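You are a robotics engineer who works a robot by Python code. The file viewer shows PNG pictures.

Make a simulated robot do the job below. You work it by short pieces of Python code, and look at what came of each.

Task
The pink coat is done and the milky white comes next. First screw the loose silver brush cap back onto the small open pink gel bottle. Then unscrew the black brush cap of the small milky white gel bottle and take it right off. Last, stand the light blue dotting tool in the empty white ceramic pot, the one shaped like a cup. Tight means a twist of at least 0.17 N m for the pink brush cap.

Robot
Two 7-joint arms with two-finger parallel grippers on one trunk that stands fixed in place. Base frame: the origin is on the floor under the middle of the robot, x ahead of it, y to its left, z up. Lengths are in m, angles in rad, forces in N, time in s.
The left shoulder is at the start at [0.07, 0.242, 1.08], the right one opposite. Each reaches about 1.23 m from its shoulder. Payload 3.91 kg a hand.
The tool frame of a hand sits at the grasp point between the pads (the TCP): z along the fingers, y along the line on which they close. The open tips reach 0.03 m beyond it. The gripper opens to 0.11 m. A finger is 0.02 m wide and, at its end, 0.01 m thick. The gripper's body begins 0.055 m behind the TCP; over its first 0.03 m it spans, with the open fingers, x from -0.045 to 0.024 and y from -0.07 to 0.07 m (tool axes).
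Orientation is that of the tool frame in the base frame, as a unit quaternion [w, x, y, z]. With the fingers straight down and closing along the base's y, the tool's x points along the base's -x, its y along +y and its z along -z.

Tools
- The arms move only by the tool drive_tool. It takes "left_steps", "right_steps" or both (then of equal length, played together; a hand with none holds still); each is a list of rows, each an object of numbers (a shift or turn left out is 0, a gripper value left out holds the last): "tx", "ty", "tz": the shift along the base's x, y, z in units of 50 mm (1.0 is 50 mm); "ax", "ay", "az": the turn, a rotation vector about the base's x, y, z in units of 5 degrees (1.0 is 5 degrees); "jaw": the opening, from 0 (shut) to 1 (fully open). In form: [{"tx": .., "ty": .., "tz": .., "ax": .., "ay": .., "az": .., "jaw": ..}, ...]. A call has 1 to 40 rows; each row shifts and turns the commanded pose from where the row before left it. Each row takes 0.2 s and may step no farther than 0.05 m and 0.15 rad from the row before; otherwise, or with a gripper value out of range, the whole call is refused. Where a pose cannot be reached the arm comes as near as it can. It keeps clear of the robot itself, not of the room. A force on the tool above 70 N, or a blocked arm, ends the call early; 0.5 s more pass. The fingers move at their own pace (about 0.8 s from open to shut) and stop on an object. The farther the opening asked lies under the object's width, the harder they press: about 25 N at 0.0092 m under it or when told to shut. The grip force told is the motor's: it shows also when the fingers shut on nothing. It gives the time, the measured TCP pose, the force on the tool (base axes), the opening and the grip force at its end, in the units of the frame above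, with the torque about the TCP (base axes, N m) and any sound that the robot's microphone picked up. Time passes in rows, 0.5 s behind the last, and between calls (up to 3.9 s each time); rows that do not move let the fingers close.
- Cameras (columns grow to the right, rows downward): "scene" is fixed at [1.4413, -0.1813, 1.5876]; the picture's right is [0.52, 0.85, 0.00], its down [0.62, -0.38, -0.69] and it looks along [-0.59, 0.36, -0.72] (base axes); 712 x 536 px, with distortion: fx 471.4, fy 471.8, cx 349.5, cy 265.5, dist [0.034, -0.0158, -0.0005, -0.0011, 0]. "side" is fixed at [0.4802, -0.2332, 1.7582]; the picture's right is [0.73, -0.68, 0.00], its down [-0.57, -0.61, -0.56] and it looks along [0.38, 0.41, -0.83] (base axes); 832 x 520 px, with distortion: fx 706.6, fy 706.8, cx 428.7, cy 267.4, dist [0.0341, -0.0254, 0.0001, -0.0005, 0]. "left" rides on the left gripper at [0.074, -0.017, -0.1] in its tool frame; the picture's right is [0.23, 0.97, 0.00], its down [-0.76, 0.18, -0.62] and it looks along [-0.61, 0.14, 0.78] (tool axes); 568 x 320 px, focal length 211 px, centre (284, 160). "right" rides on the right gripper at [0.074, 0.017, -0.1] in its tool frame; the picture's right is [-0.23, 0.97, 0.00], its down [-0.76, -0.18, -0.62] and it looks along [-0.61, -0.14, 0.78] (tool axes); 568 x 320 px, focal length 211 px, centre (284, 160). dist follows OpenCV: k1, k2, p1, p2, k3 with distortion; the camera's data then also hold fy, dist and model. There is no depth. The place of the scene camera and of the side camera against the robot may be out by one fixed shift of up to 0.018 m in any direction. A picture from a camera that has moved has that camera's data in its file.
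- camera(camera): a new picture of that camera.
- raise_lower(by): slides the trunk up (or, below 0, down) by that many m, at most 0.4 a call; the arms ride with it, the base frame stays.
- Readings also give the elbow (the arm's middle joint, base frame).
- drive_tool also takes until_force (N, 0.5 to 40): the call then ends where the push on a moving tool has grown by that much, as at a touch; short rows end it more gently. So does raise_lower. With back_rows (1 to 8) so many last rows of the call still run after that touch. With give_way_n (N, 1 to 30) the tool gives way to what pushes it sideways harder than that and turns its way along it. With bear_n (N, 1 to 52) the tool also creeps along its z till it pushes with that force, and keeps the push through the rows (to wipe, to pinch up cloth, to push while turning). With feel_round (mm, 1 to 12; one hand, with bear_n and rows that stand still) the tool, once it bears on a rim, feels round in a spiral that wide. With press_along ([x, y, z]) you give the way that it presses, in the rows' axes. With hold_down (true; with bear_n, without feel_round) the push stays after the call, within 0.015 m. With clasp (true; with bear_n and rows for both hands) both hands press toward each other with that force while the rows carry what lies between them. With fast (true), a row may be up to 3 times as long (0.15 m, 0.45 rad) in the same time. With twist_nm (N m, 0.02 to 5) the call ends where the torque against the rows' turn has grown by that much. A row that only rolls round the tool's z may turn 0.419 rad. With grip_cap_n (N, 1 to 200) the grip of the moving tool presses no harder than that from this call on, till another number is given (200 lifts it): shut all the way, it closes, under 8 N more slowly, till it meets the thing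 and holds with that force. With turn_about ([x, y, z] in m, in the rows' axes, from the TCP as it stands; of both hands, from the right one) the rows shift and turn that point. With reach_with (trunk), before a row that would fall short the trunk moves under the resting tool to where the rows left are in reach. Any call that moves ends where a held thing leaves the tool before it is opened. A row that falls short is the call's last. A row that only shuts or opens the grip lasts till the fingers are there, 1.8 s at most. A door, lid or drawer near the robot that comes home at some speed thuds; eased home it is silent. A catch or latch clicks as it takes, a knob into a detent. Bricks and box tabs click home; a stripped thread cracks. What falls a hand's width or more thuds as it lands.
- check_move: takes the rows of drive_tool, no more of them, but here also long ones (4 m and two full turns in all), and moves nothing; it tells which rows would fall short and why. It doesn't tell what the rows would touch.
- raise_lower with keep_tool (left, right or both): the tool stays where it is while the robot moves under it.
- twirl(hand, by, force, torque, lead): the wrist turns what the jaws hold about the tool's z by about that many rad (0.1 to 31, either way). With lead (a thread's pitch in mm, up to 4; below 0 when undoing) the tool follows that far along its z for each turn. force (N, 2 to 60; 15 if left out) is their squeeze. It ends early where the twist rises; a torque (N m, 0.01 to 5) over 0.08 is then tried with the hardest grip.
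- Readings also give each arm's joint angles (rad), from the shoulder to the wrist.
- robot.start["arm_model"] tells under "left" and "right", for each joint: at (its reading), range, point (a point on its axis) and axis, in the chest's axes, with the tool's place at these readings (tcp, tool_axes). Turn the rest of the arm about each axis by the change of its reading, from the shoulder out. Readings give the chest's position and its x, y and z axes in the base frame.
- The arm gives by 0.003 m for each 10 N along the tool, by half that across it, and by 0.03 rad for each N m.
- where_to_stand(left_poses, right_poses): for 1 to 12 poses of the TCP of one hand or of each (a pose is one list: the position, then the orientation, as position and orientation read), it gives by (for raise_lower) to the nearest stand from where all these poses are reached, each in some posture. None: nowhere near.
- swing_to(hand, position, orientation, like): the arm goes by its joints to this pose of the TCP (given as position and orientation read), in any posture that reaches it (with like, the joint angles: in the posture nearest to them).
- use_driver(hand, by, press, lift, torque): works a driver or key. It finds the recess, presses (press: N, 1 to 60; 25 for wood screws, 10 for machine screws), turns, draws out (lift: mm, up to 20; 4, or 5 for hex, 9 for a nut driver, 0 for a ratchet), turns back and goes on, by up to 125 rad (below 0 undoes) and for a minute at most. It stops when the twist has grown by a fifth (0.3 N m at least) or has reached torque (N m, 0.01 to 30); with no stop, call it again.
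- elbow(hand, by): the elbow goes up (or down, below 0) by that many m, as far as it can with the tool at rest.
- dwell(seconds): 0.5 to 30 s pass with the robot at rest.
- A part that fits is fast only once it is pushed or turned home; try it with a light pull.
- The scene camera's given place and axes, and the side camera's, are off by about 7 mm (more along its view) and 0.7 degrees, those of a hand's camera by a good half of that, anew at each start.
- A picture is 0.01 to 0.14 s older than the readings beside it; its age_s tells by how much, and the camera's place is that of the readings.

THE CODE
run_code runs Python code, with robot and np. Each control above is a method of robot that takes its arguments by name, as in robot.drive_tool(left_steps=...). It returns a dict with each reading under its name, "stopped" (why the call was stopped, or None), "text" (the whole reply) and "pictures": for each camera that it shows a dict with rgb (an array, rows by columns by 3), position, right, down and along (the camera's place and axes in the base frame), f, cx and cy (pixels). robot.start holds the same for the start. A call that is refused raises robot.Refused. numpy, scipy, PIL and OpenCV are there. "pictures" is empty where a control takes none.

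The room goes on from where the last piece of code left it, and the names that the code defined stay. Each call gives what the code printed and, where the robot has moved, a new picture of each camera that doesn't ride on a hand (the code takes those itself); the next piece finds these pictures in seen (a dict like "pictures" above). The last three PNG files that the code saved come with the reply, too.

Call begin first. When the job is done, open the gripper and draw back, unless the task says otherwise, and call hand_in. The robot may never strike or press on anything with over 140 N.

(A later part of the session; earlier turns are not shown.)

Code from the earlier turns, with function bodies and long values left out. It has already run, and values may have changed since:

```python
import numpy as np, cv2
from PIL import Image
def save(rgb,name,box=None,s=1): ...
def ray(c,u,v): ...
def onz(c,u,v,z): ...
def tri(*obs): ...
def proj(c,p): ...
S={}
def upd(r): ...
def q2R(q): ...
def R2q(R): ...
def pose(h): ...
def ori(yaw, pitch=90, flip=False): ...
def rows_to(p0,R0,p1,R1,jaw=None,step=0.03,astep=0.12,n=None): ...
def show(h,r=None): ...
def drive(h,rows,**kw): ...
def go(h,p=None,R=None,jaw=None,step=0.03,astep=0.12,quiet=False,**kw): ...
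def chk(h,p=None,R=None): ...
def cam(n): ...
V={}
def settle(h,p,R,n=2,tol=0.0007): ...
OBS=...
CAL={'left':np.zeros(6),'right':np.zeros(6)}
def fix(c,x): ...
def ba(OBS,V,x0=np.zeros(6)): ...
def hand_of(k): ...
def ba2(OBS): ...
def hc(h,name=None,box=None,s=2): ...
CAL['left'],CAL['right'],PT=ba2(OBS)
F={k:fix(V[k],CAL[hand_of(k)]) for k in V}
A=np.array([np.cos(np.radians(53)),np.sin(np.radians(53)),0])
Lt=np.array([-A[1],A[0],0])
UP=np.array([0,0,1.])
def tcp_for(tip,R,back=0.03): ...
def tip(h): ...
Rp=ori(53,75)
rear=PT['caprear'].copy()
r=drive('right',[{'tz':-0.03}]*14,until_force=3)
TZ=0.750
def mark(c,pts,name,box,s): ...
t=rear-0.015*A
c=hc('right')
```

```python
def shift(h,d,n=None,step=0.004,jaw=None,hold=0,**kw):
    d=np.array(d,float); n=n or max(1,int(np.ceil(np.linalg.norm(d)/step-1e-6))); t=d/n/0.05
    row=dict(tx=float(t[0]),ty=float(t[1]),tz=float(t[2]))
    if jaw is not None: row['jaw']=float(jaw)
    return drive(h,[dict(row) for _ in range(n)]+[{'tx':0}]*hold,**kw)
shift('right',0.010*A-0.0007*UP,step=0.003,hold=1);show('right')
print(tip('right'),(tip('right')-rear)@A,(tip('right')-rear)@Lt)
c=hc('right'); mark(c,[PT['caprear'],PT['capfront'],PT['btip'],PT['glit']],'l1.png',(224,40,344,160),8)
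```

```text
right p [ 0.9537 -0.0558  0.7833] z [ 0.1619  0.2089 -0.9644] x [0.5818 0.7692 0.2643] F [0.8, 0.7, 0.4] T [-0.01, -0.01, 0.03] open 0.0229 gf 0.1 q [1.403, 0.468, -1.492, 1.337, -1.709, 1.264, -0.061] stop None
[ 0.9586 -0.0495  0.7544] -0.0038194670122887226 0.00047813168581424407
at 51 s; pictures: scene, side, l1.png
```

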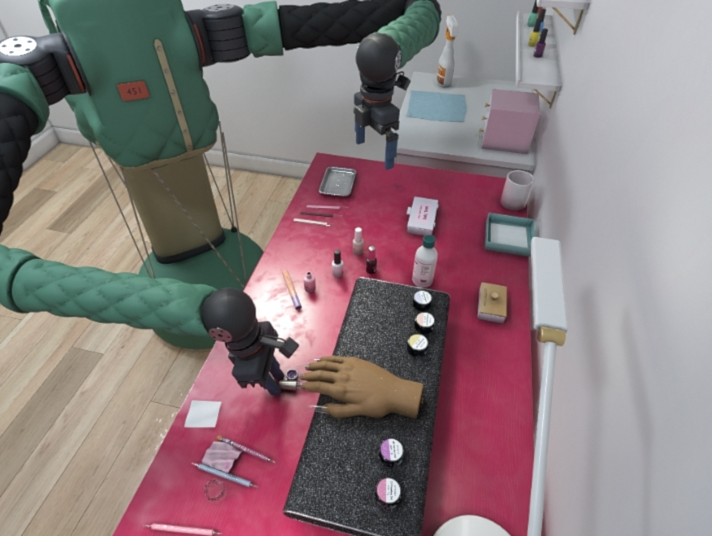

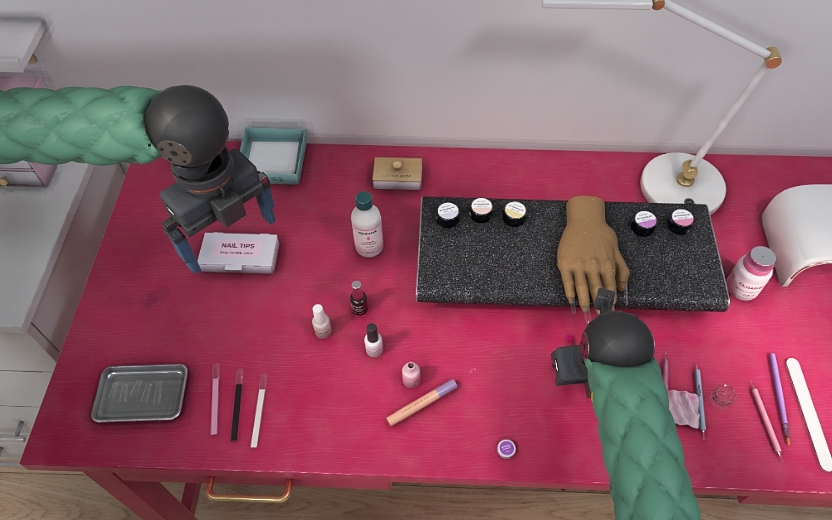

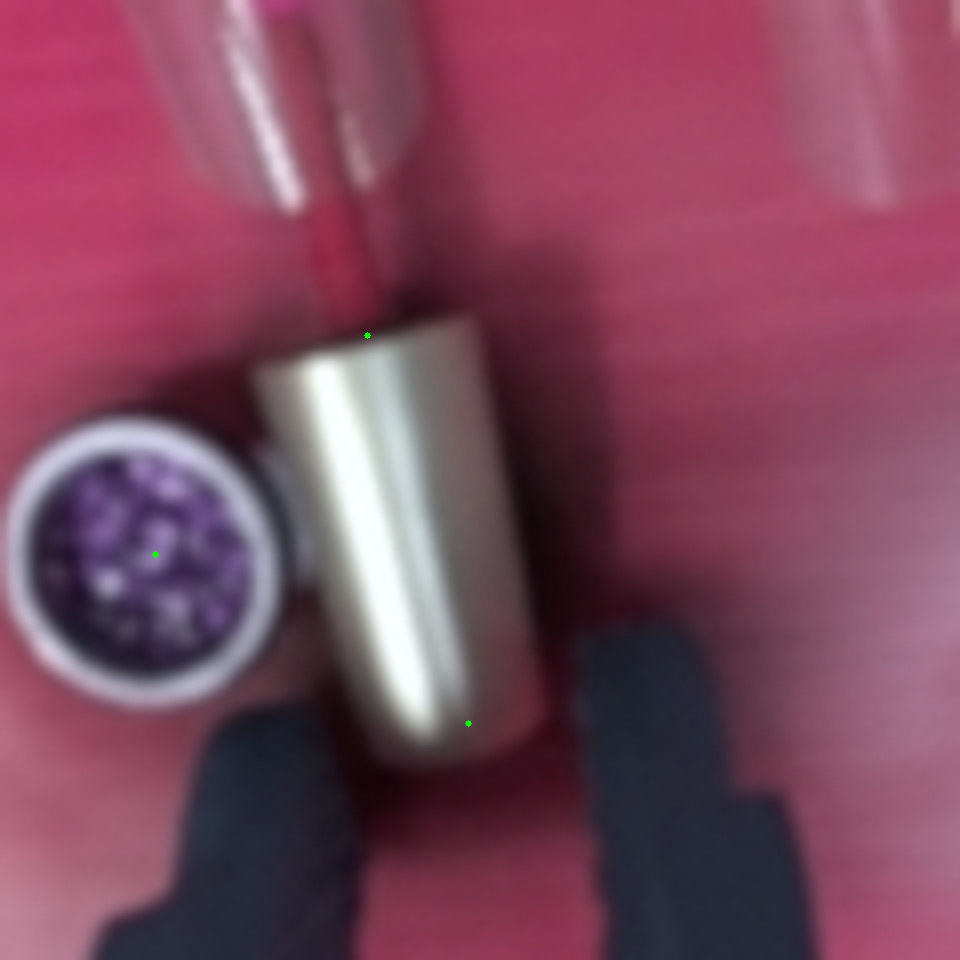

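```python
shift('right',0.0015*A,hold=1)
drive('right',[{'jaw':0.0}]+[{'tx':0}]*3,grip_cap_n=7);show('right')
c=hc('right','l1.png',(224,40,344,160),6)
if S['right_opening']>0.009:
    shift('right',-0.032*A+0.0005*UP,step=0.004,hold=1);show('right')
    c=hc('right','l2.png',(224,40,344,160),6)
```

```text
right p [ 0.9555 -0.055   0.7837] z [ 0.1615  0.2057 -0.9652] x [0.5864 0.7666 0.2615] F [-0.8, 0.5, 1.6] T [0.01, -0.03, 0.0] open 0.0143 gf 6.8 q [1.405, 0.464, -1.494, 1.332, -1.709, 1.265, -0.056] stop None
right p [ 0.9337 -0.0794  0.784 ] z [ 0.1597  0.2049 -0.9657] x [0.5868 0.7669 0.2598] F [-0.1, 0.0, -0.1] T [-0.02, -0.05, 0.03] open 0.0143 gf 7.1 q [1.4, 0.525, -1.494, 1.412, -1.714, 1.269, -0.037] stop None
at 55 s; pictures: scene, side, l1.png, l2.png
```

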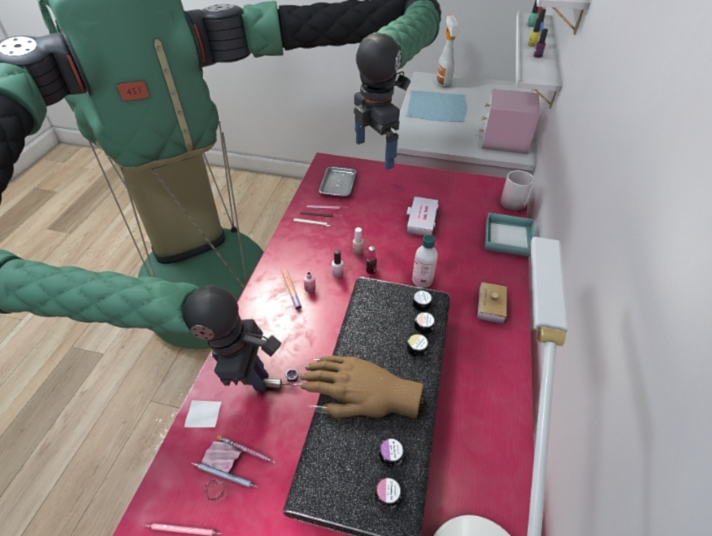

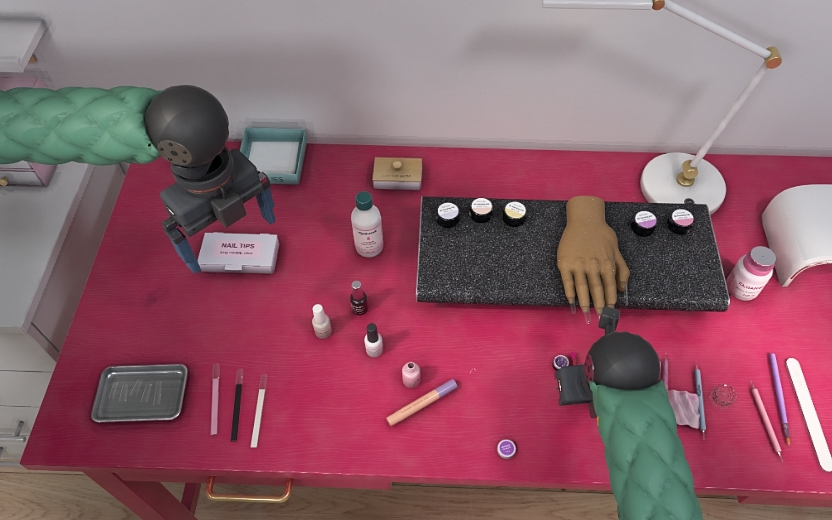

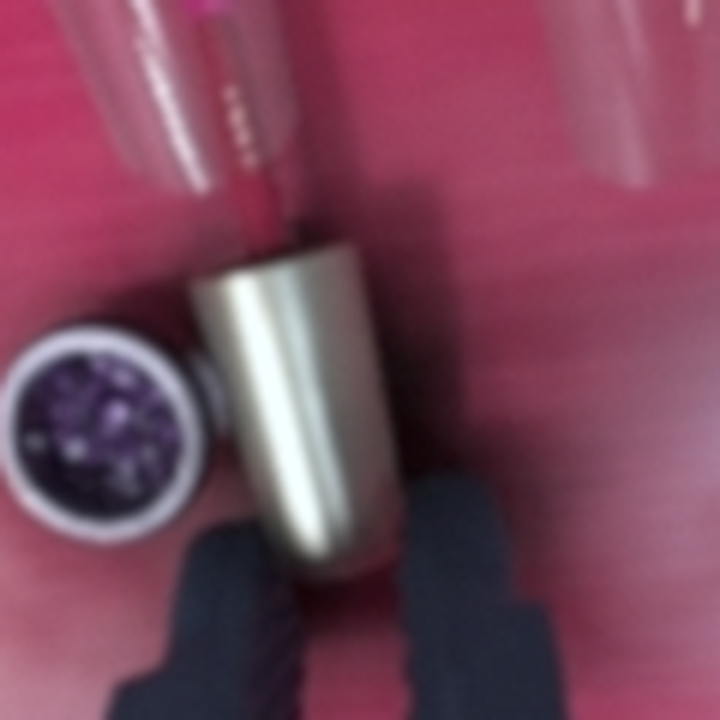

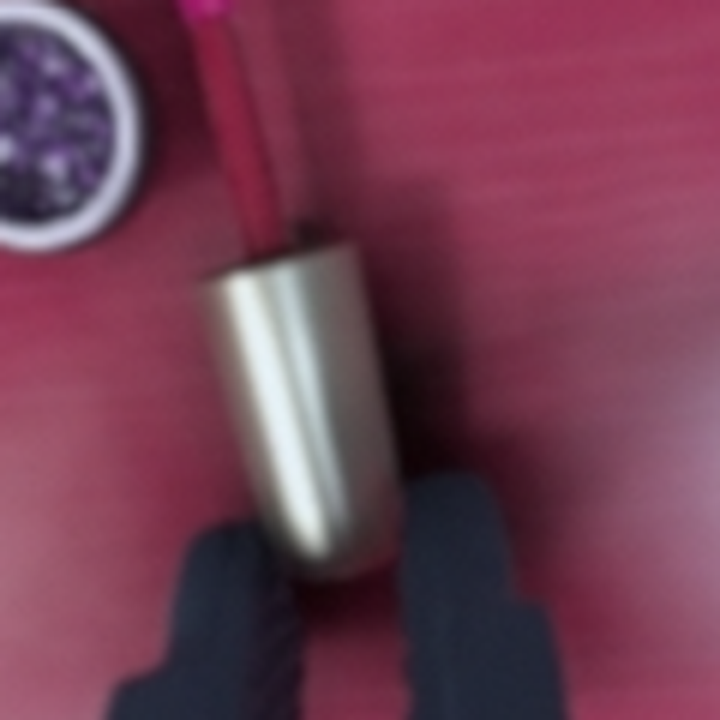

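```python
t0=tip('right'); rear2=t0+0.002*A; rear2[2]=0.7576
print(rear2)
shift('right',-0.0004*UP)
drive('right',[{'jaw':0.22}]+[{'tx':0}]*2)
Rq=ori(53,62)
t=rear2+0.019*A; t[2]=TZ+0.0047+0.0018
go('right',tcp_for(t+0.001*UP,Rq),Rq,step=0.004,astep=0.04); settle('right',tcp_for(t,Rq),Rq,n=1)
print(tip('right'),(tip('right')-rear2)@A,(tip('right')-rear2)@Lt)
c=hc('right','l1.png',(224,40,344,170),6)
```

```text
[ 0.9397 -0.0717  0.7576]
right p [ 0.9426 -0.0679  0.7844] z [ 0.2746  0.3727 -0.8864] x [0.537  0.7052 0.4629] F [-0.2, 0.0, 0.1] T [0.05, 0.02, -0.02] open 0.0246 gf 0.1 q [1.337, 0.565, -1.429, 1.456, -1.742, 1.073, -0.054] stop None
right p [ 0.943  -0.0676  0.7799] z [ 0.286   0.3795 -0.8799] x [0.5196 0.7101 0.4751] F [-0.6, -0.3, 0.6] T [-0.02, 0.01, 0.02] open 0.0246 gf 0.1 q [1.333, 0.569, -1.429, 1.461, -1.752, 1.058, -0.065] stop None
[ 0.9516 -0.0562  0.7535] 0.01948313619397212 -0.0001978814532140542
at 59 s; pictures: scene, side, l1.png
```

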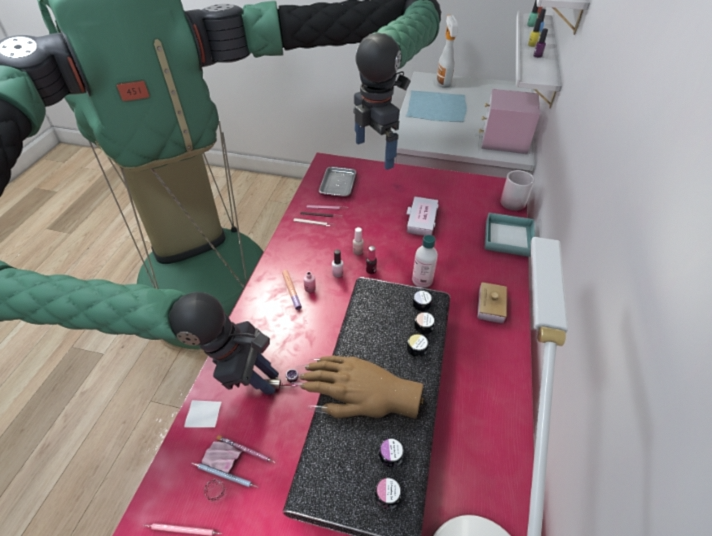

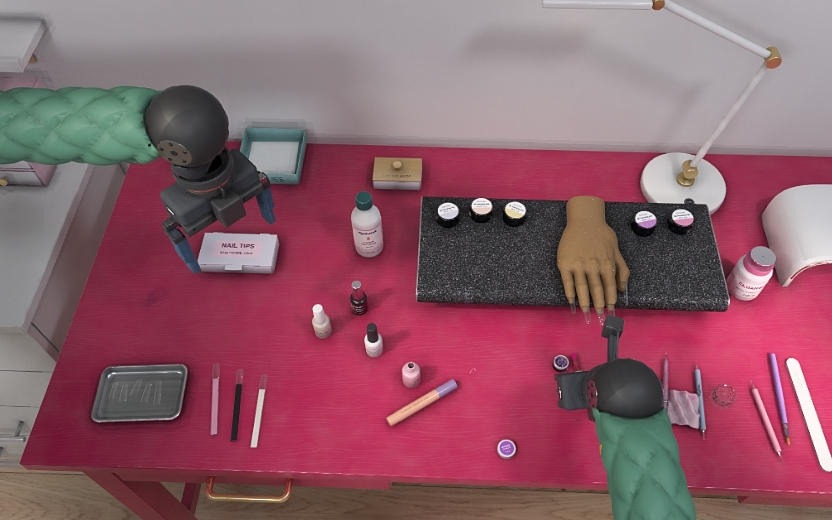

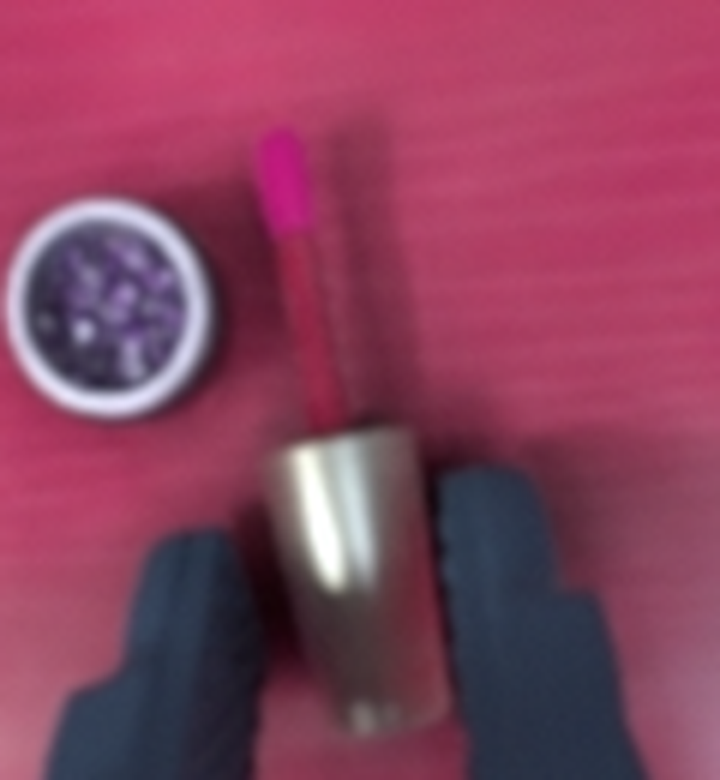

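```python
drive('right',[{'jaw':0.0}]+[{'tx':0}]*3,grip_cap_n=15);show('right')
pickp,pickR=pose('right')
c=hc('right','l1.png',(224,40,344,170),6)
shift('right',0.02*UP-0.005*A,step=0.005)
shift('right',0.05*UP-0.05*A,step=0.015,hold=1);show('right')
c=hc('right','l2.png',(224,40,344,170),6)
p,R=pose('right')
for hd in (53,30,10):
  for sg in (1,-1):
    R1=ori(hd,28)
    rows=rows_to(p,R,[0.80,-0.03,0.90],R1,None,0.05,0.15)
    rv=R1[:,2]*sg*np.pi/9; a=np.degrees(rv)/5
    rows+=[dict(ax=float(a[0]),ay=float(a[1]),az=float(a[2]))]*9
    print(hd,sg,robot.check_move(right_steps=rows)['text'])
```

```text
right p [ 0.9424 -0.0672  0.7805] z [ 0.288   0.3742 -0.8815] x [0.527  0.7067 0.4721] F [0.4, -0.3, 1.4] T [0.01, 0.0, 0.02] open 0.0162 gf 14.4 q [1.335, 0.569, -1.431, 1.464, -1.758, 1.061, -0.051] stop None
right p [ 0.9097 -0.1094  0.8526] z [ 0.2863  0.373  -0.8825] x [0.5285 0.7068 0.4702] F [-1.3, 0.2, -0.2] T [0.03, -0.06, 0.0] open 0.0162 gf 14.9 q [1.386, 0.675, -1.393, 1.597, -1.714, 1.138, -0.026] stop None
53 1 every row is in reach
53 -1 every row is in reach
30 1 every row is in reach
30 -1 every row is in reach
10 1 right hand would fall short: row 13, 14, 15, 16 (row 13: joint 5, 7 at its end (1 is at the shoulder); short by 0.002 m and 0.192 rad; another posture of the arm reaches the last pose; with reach_with the robot looks for a place from which the rows are in reach)
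10 -1 every row is in reach
at 64 s; pictures: scene, side, l1.png, l2.png
```

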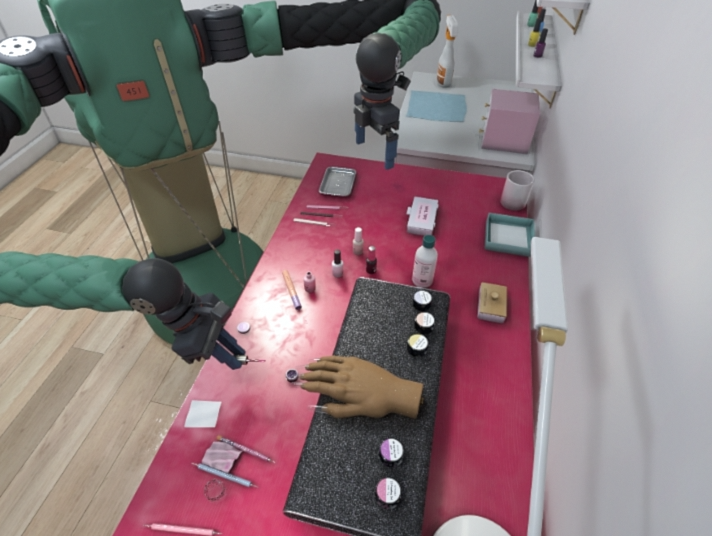

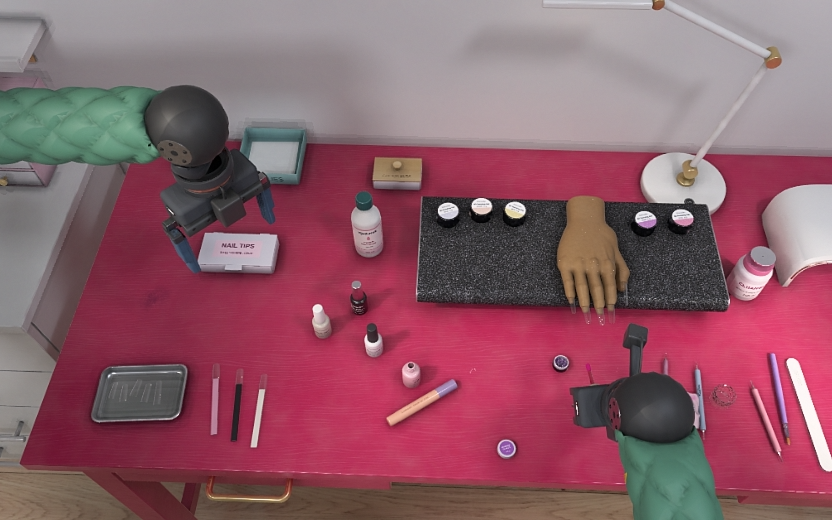

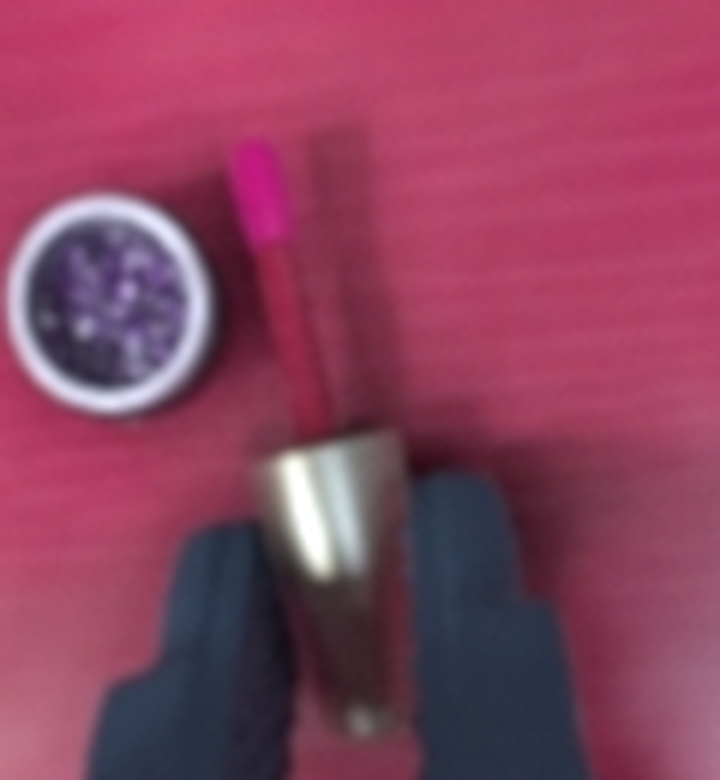

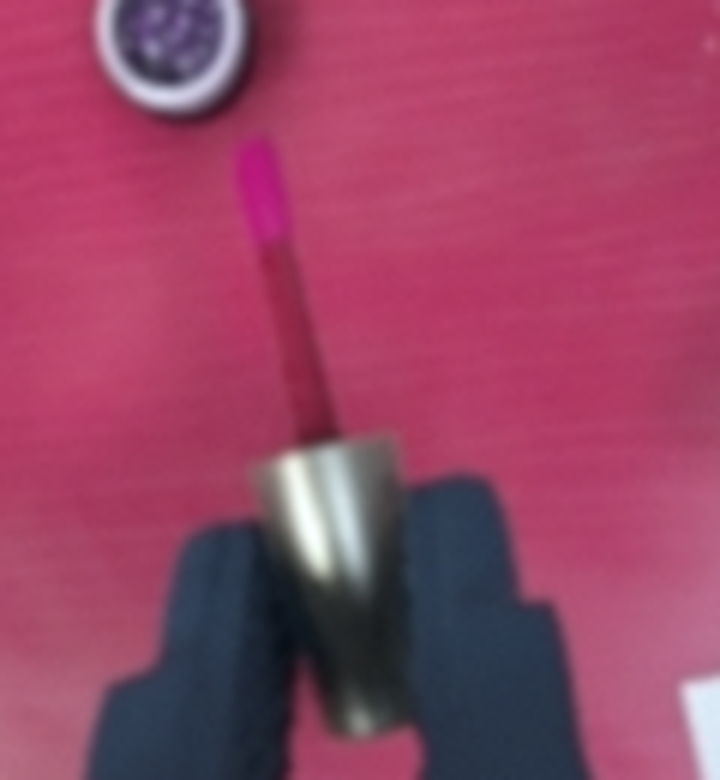

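```python
HD=47
go('right',[0.78,0.0,0.91],ori(HD,26))
p,R=pose('right')
a=np.degrees(R[:,2]*-np.pi/15)/5
drive('right',[dict(ax=float(a[0]),ay=float(a[1]),az=float(a[2]))]*15);show('right')
Ri=ori(HD,26,True)
neck=PT['neck'].copy()
t=neck+[0,0,0.085]
go('right',tcp_for(t,Ri),Ri,step=0.015);settle('right',tcp_for(t,Ri),Ri,n=1)
c=hc('right','l1.png')
for hd,pt in((-43,30),(-43,45),(-30,45),(-60,45)):
    Rl=ori(hd,pt,True)
    print(hd,pt,robot.where_to_stand(left_poses=[list(neck+[0,0,0.05]-0.1*Rl[:,2])+R2q(Rl)])['text'])
```

```text
right p [ 0.7821 -0.0017  0.912 ] z [ 0.6109  0.6627 -0.4332] x [0.2914 0.3205 0.9013] F [-0.9, 0.4, 0.0] T [-0.03, -0.04, 0.02] open 0.0162 gf 14.8 q [1.159, 0.745, -1.234, 2.054, -2.386, 0.74, 0.62] stop None
right p [ 0.781  -0.002   0.9096] z [ 0.6089  0.6628 -0.4359] x [-0.2962 -0.3197 -0.9   ] F [0.3, 0.1, -0.5] T [-0.01, -0.03, 0.0] open 0.0162 gf 14.2 q [1.655, 0.756, -1.836, 2.054, -2.63, 0.499, -1.974] stop None
right p [0.7499 0.1031 0.8988] z [ 0.6125  0.658  -0.4381] x [-0.2996 -0.3197 -0.8989] F [0.7, -0.7, -0.5] T [0.0, 0.04, 0.01] open 0.0162 gf 14.5 q [1.581, 0.583, -1.763, 2.054, -2.716, 0.684, -1.871] stop None
right p [0.7502 0.1035 0.8979] z [ 0.6143  0.6562 -0.4383] x [-0.3002 -0.3194 -0.8988] F [-0.2, 0.8, -0.1] T [-0.02, -0.01, 0.02] open 0.0162 gf 14.7 q [1.58, 0.583, -1.763, 2.056, -2.717, 0.686, -1.871] stop None
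-43 30 by: 0.0
-43 45 by: 0.0
-30 45 by: 0.0
-60 45 by: 0.0
at 73 s; pictures: scene, side, l1.png
```

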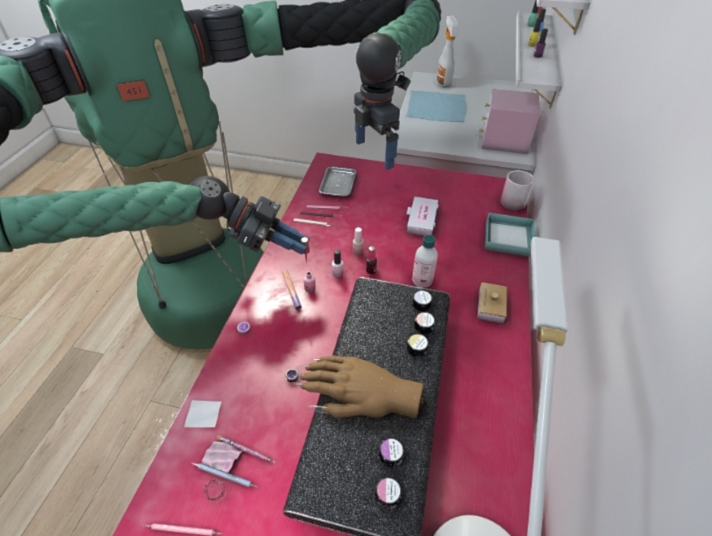

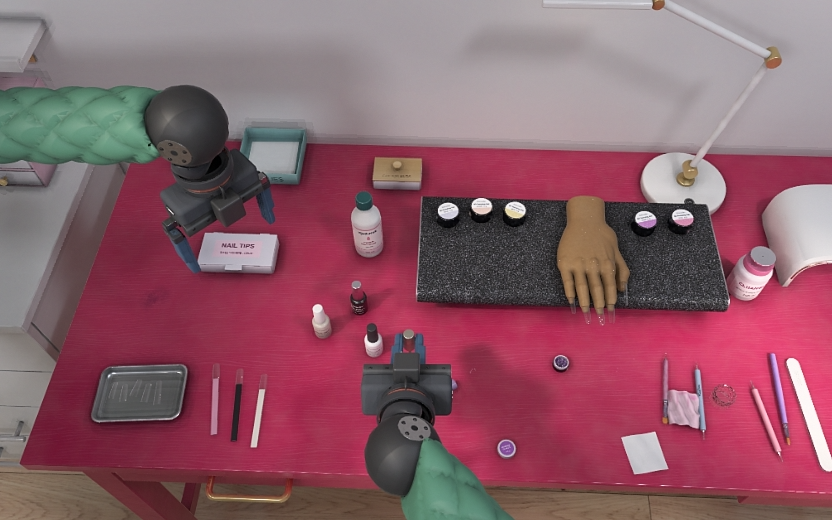

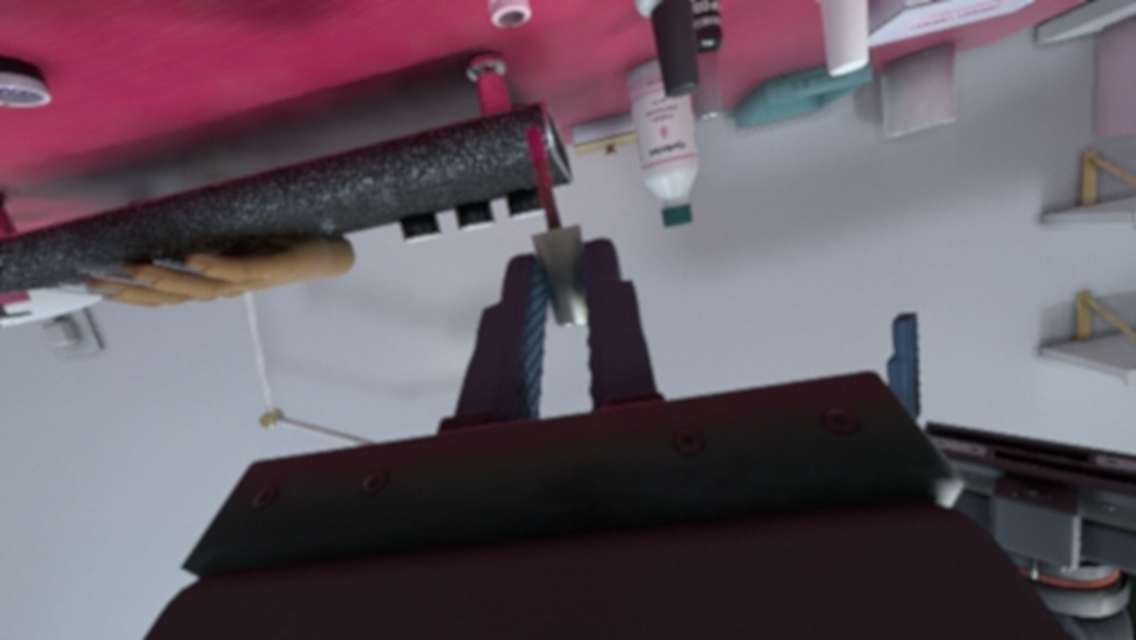

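```python
def hv(a): return np.array([np.cos(np.radians(a)),np.sin(np.radians(a)),0])
Rl=ori(-43,52,True)
pl=neck-0.095*hv(-43)+0.02*hv(47); pl[2]=0.885
chk('left',pl+[0,0,0.06]-0.04*hv(-43),Rl)
go('left',pl+[0,0,0.06]-0.04*hv(-43),Rl)
go('left',pl,Rl,step=0.015);upd(robot.dwell(seconds=0.5));show('right')
cL=hc('left','l1.png'); cR=hc('right')
save(cL['rgb'],'l2.png',(200,60,340,200),7)
```

```text
every row is in reach
left p [0.6819 0.2285 0.9432] z [ 0.4457 -0.4176 -0.7918] x [-0.5795  0.5396 -0.6107] F [0.4, 0.0, 1.0] T [-0.03, -0.01, 0.0] open 0.11 gf 0.1 q [1.452, 1.161, -1.405, 2.238, 1.332, -1.021, 0.377] stop None
left p [0.7122 0.1997 0.8823] z [ 0.4532 -0.4202 -0.7861] x [-0.5794  0.5313 -0.6181] F [0.5, -0.1, 0.6] T [0.02, 0.05, -0.01] open 0.11 gf 0.0 q [1.393, 1.082, -1.447, 2.176, 1.22, -0.965, 0.422] stop None
right p [0.7503 0.1034 0.8977] z [ 0.6152  0.6562 -0.4369] x [-0.2989 -0.3187 -0.8995] F [-0.1, -0.4, 0.0] T [-0.03, 0.0, 0.02] open 0.0162 gf 14.5 q [1.576, 0.583, -1.763, 2.054, -2.723, 0.686, -1.871] stop None
at 78 s; pictures: scene, side, l1.png, l2.png
```

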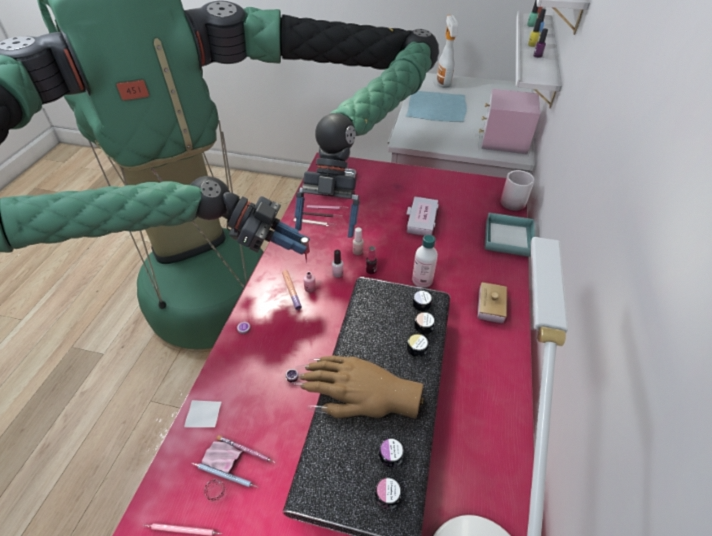

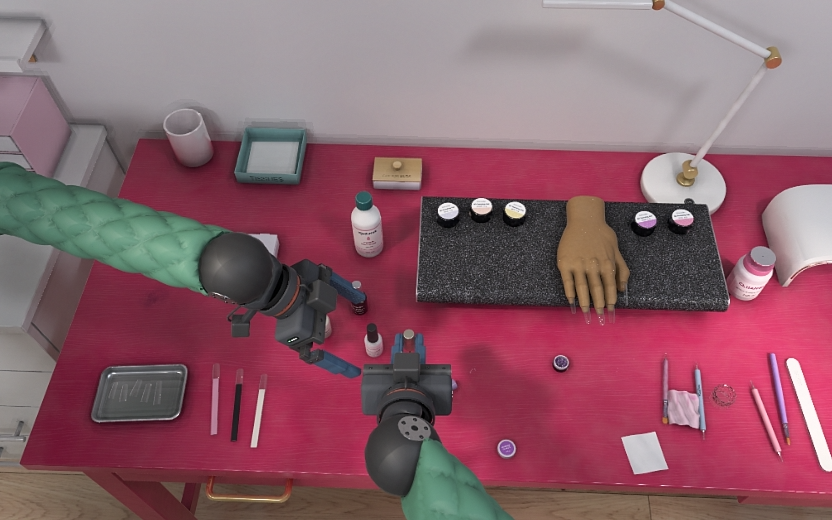

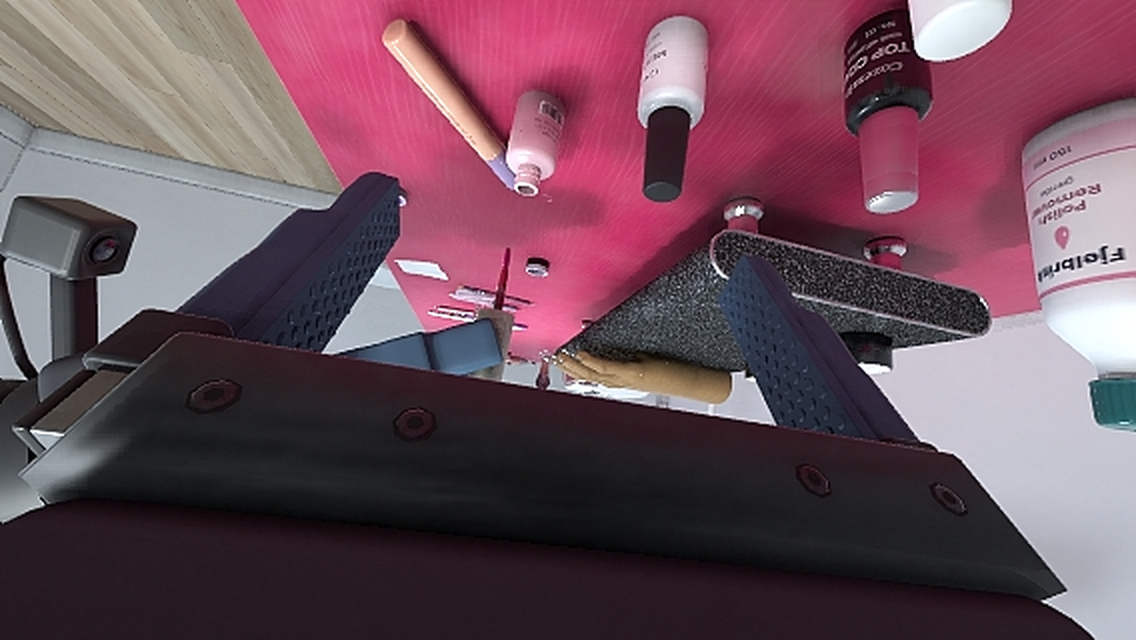

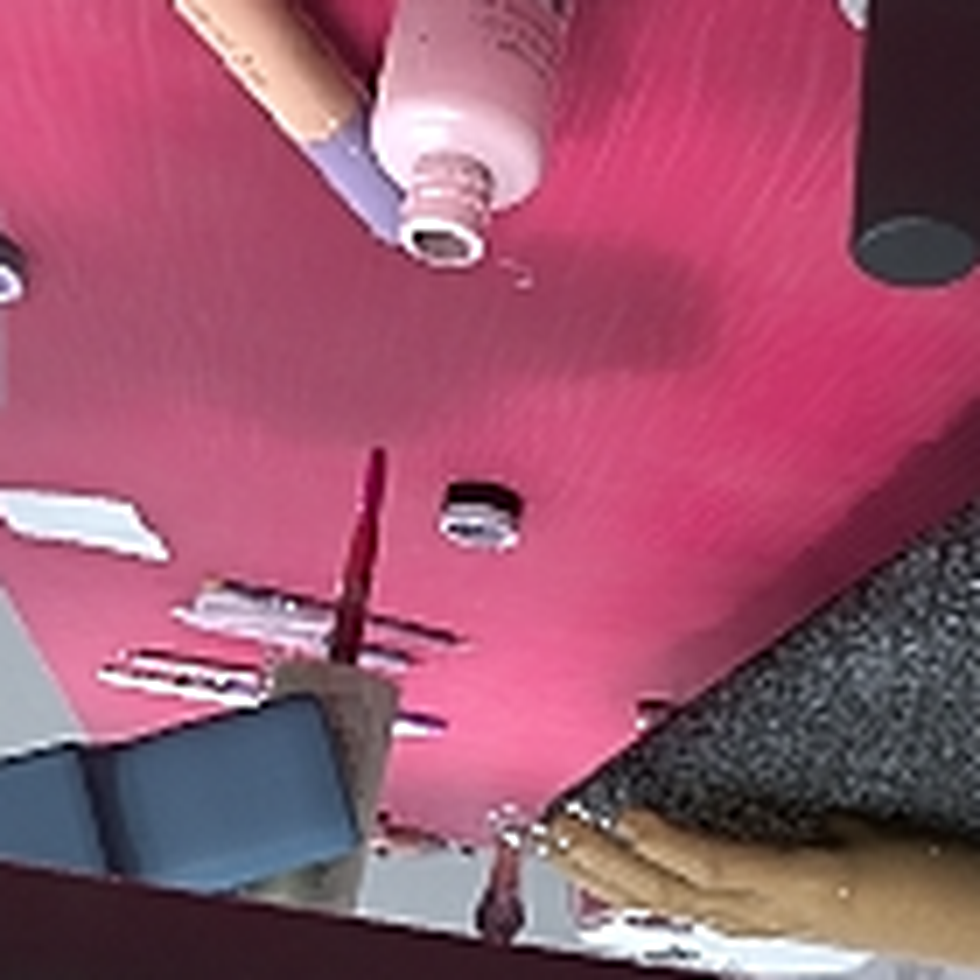

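```python
def L7(u,v): return (cL,200+u/7,60+v/7)
bt,e1=tri(L7(379,448),(cR,533.5/2,126/2))
bf,e2=tri(L7(341,668),(cR,556/2,231/2))
nk,e3=tri(L7(442,242),(cR,510.5/2,19/2))
print(bt,e1,bf,e2,nk,e3,neck)
ax=(bt-bf)/np.linalg.norm(bt-bf);print(ax,np.linalg.norm(bt-bf),np.degrees(ax@hv(47)),np.degrees(ax@hv(137)))
p,R=pose('right');print('tool frame',R.T@(bt-p),R.T@(bf-p))
mark(cR,[bt,bf,nk,neck],'l1.png',(224,0,344,170),6)
mark(cL,[bt,bf,nk,neck,neck-[0,0,0.05],neck+[0,0,0.06]],'l2.png',(210,30,320,200),6)
```

```text
[0.7648 0.1214 0.8371] [0.0013, 0.0013] [0.765  0.1217 0.8707] [0.0023, 0.0023] [0.7675 0.1238 0.8032] [0.0015, 0.0015] [0.7678 0.1225 0.7993]
[-0.0051 -0.0088 -0.9999] 0.03361650388565548 -0.5659828148243813 -0.12868353608406993
tool frame [0.0444 0.0017 0.0473] [0.0141 0.0018 0.0329]
at 78 s; pictures: l1.png, l2.png
```

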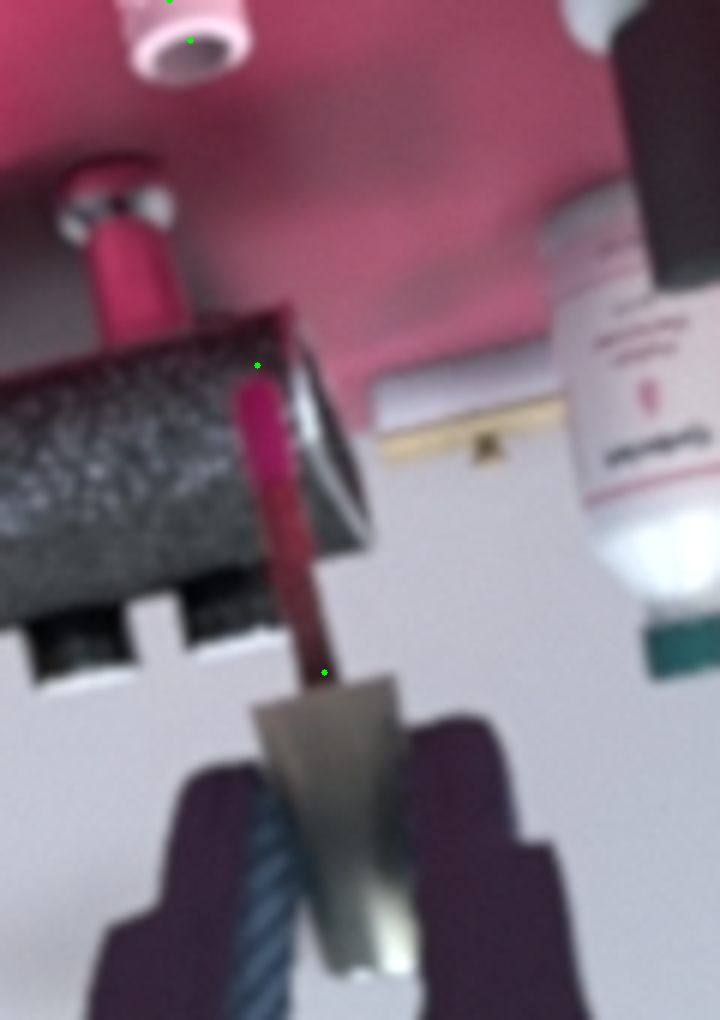

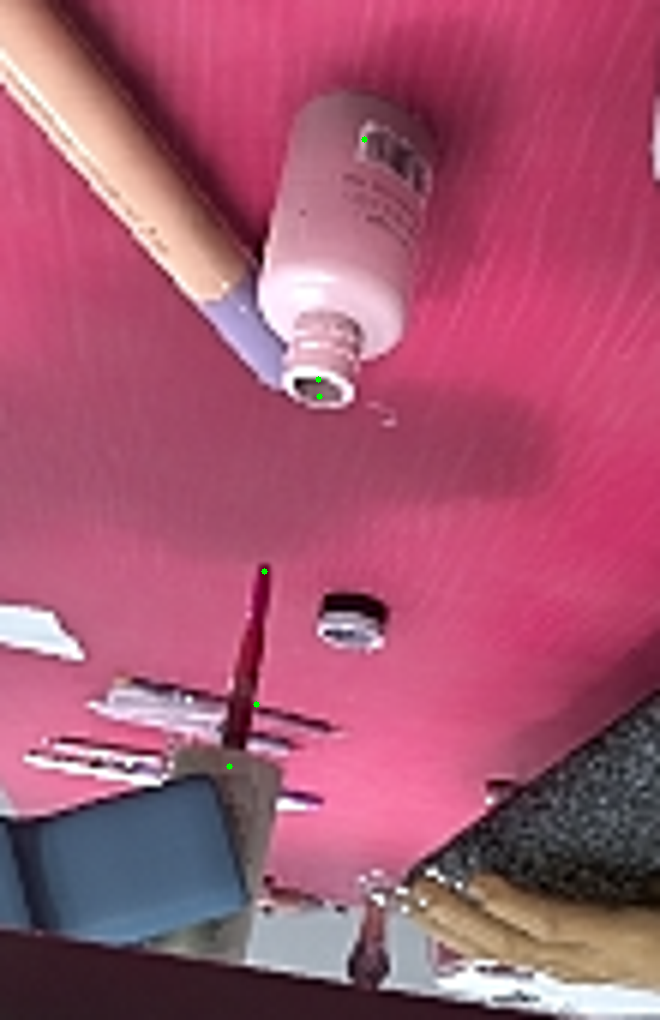

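```python
shift('right',[0.0027,0.0024,-0.028],step=0.005,hold=2);show('right')
def two():
    global cL,cR
    cL=hc('left'); cR=hc('right')
    a=Image.fromarray(cL['rgb']).crop((235,60,295,160)).resize((600,1000),Image.BICUBIC)
    b=Image.fromarray(cR['rgb']).crop((240,35,300,135)).resize((600,1000),Image.BICUBIC)
    im=Image.new('RGB',(1200,1000));im.paste(a,(0,0));im.paste(b,(600,0));im.save('two.png')
def TL(u,v): return (cL,235+u/10,60+v/10)
def TR(u,v): return (cR,240+(u-600)/10,35+v/10)
two()
```

```text
right p [0.752  0.1061 0.8691] z [ 0.6152  0.6562 -0.4369] x [-0.2989 -0.3187 -0.8995] F [0.9, -0.6, -0.5] T [0.0, 0.0, -0.01] open 0.0162 gf 14.7 q [1.524, 0.574, -1.761, 2.033, -2.775, 0.681, -1.866] stop None
at 79 s; pictures: scene, side, two.png
```

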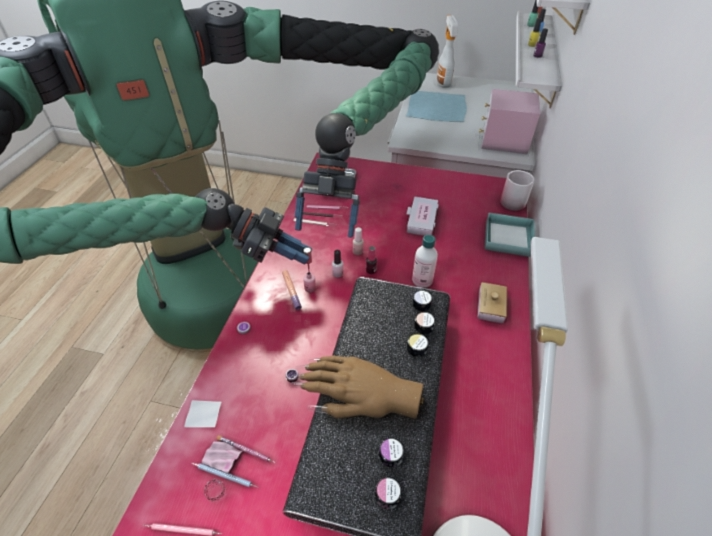

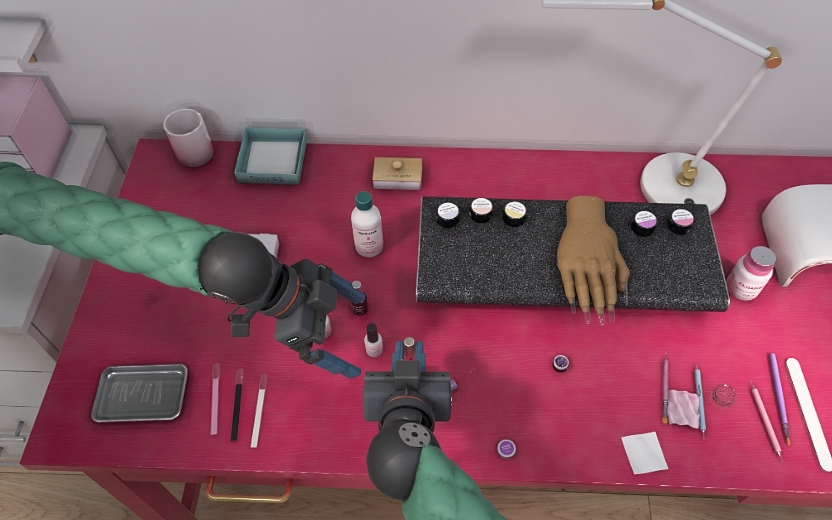

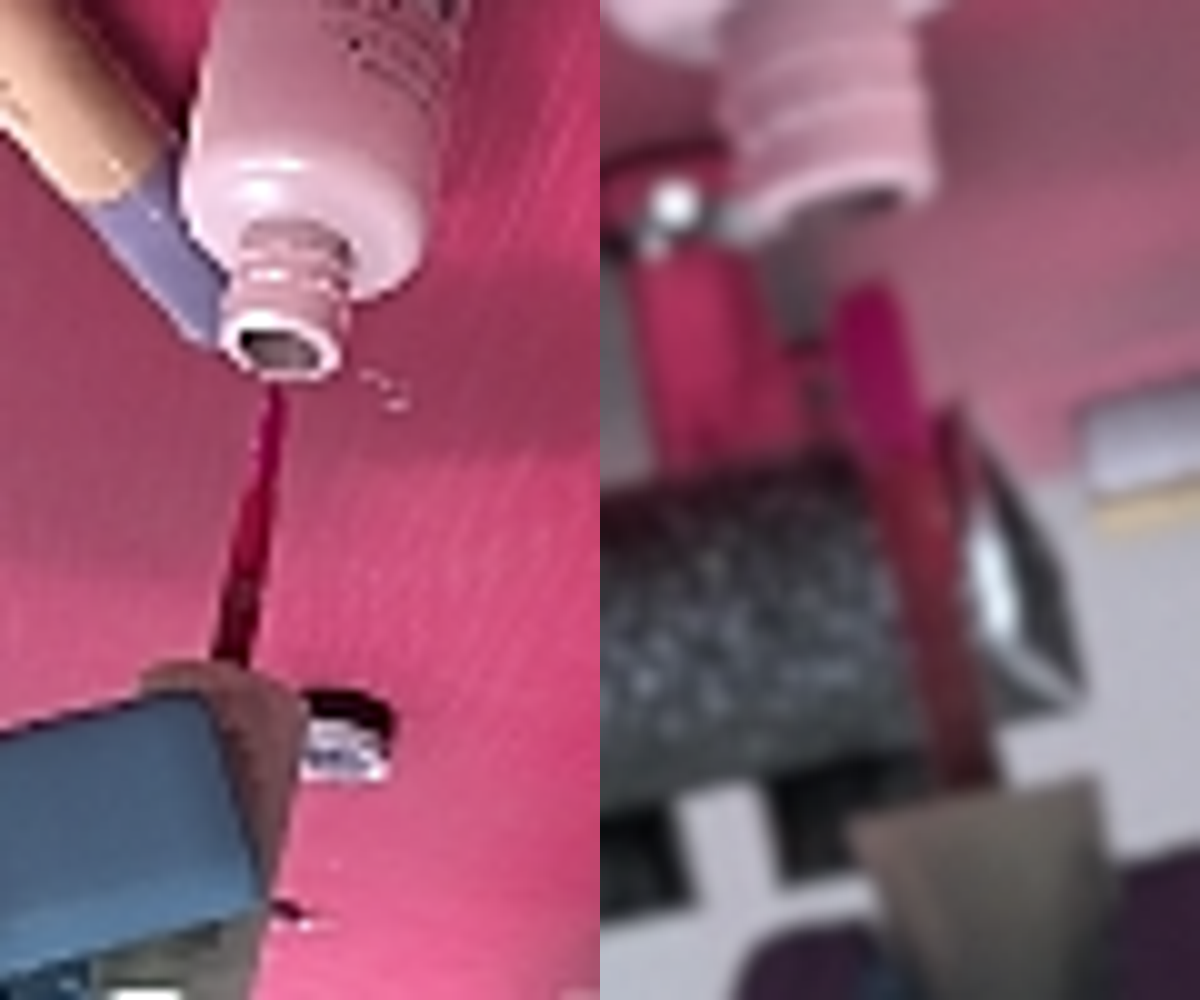

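```python
bt,e1=tri(TL(279,388),TR(860,283)); bf,e2=tri(TL(226,690),TR(973,800)); nk,e3=tri(TL(281,348),TR(836,208))
print(bt,bf,nk,nk-bt,nk-bf)
print(robot.check_move(right_steps=[{'tz':-0.2}]*6)['text'])
d=nk-(bt+bf)/2; d[2]=0
shift('right',d,hold=1)
shift('right',[0,0,-0.022],step=0.002,until_force=3);show('right');two()
```

```text
[0.766  0.1256 0.8081] [0.7661 0.1259 0.8417] [0.7659 0.1249 0.8034] [-0.0001 -0.0007 -0.0047] [-0.0001 -0.001  -0.0383]
every row is in reach
right p [0.7517 0.1054 0.8454] z [ 0.6133  0.6574 -0.4377] x [-0.3005 -0.3183 -0.8991] F [0.5, -0.1, 0.1] T [-0.01, 0.02, 0.0] open 0.0162 gf 15.0 q [1.435, 0.579, -1.716, 2.019, -2.803, 0.684, -1.915] stop None
at 83 s; pictures: scene, side, two.png
```

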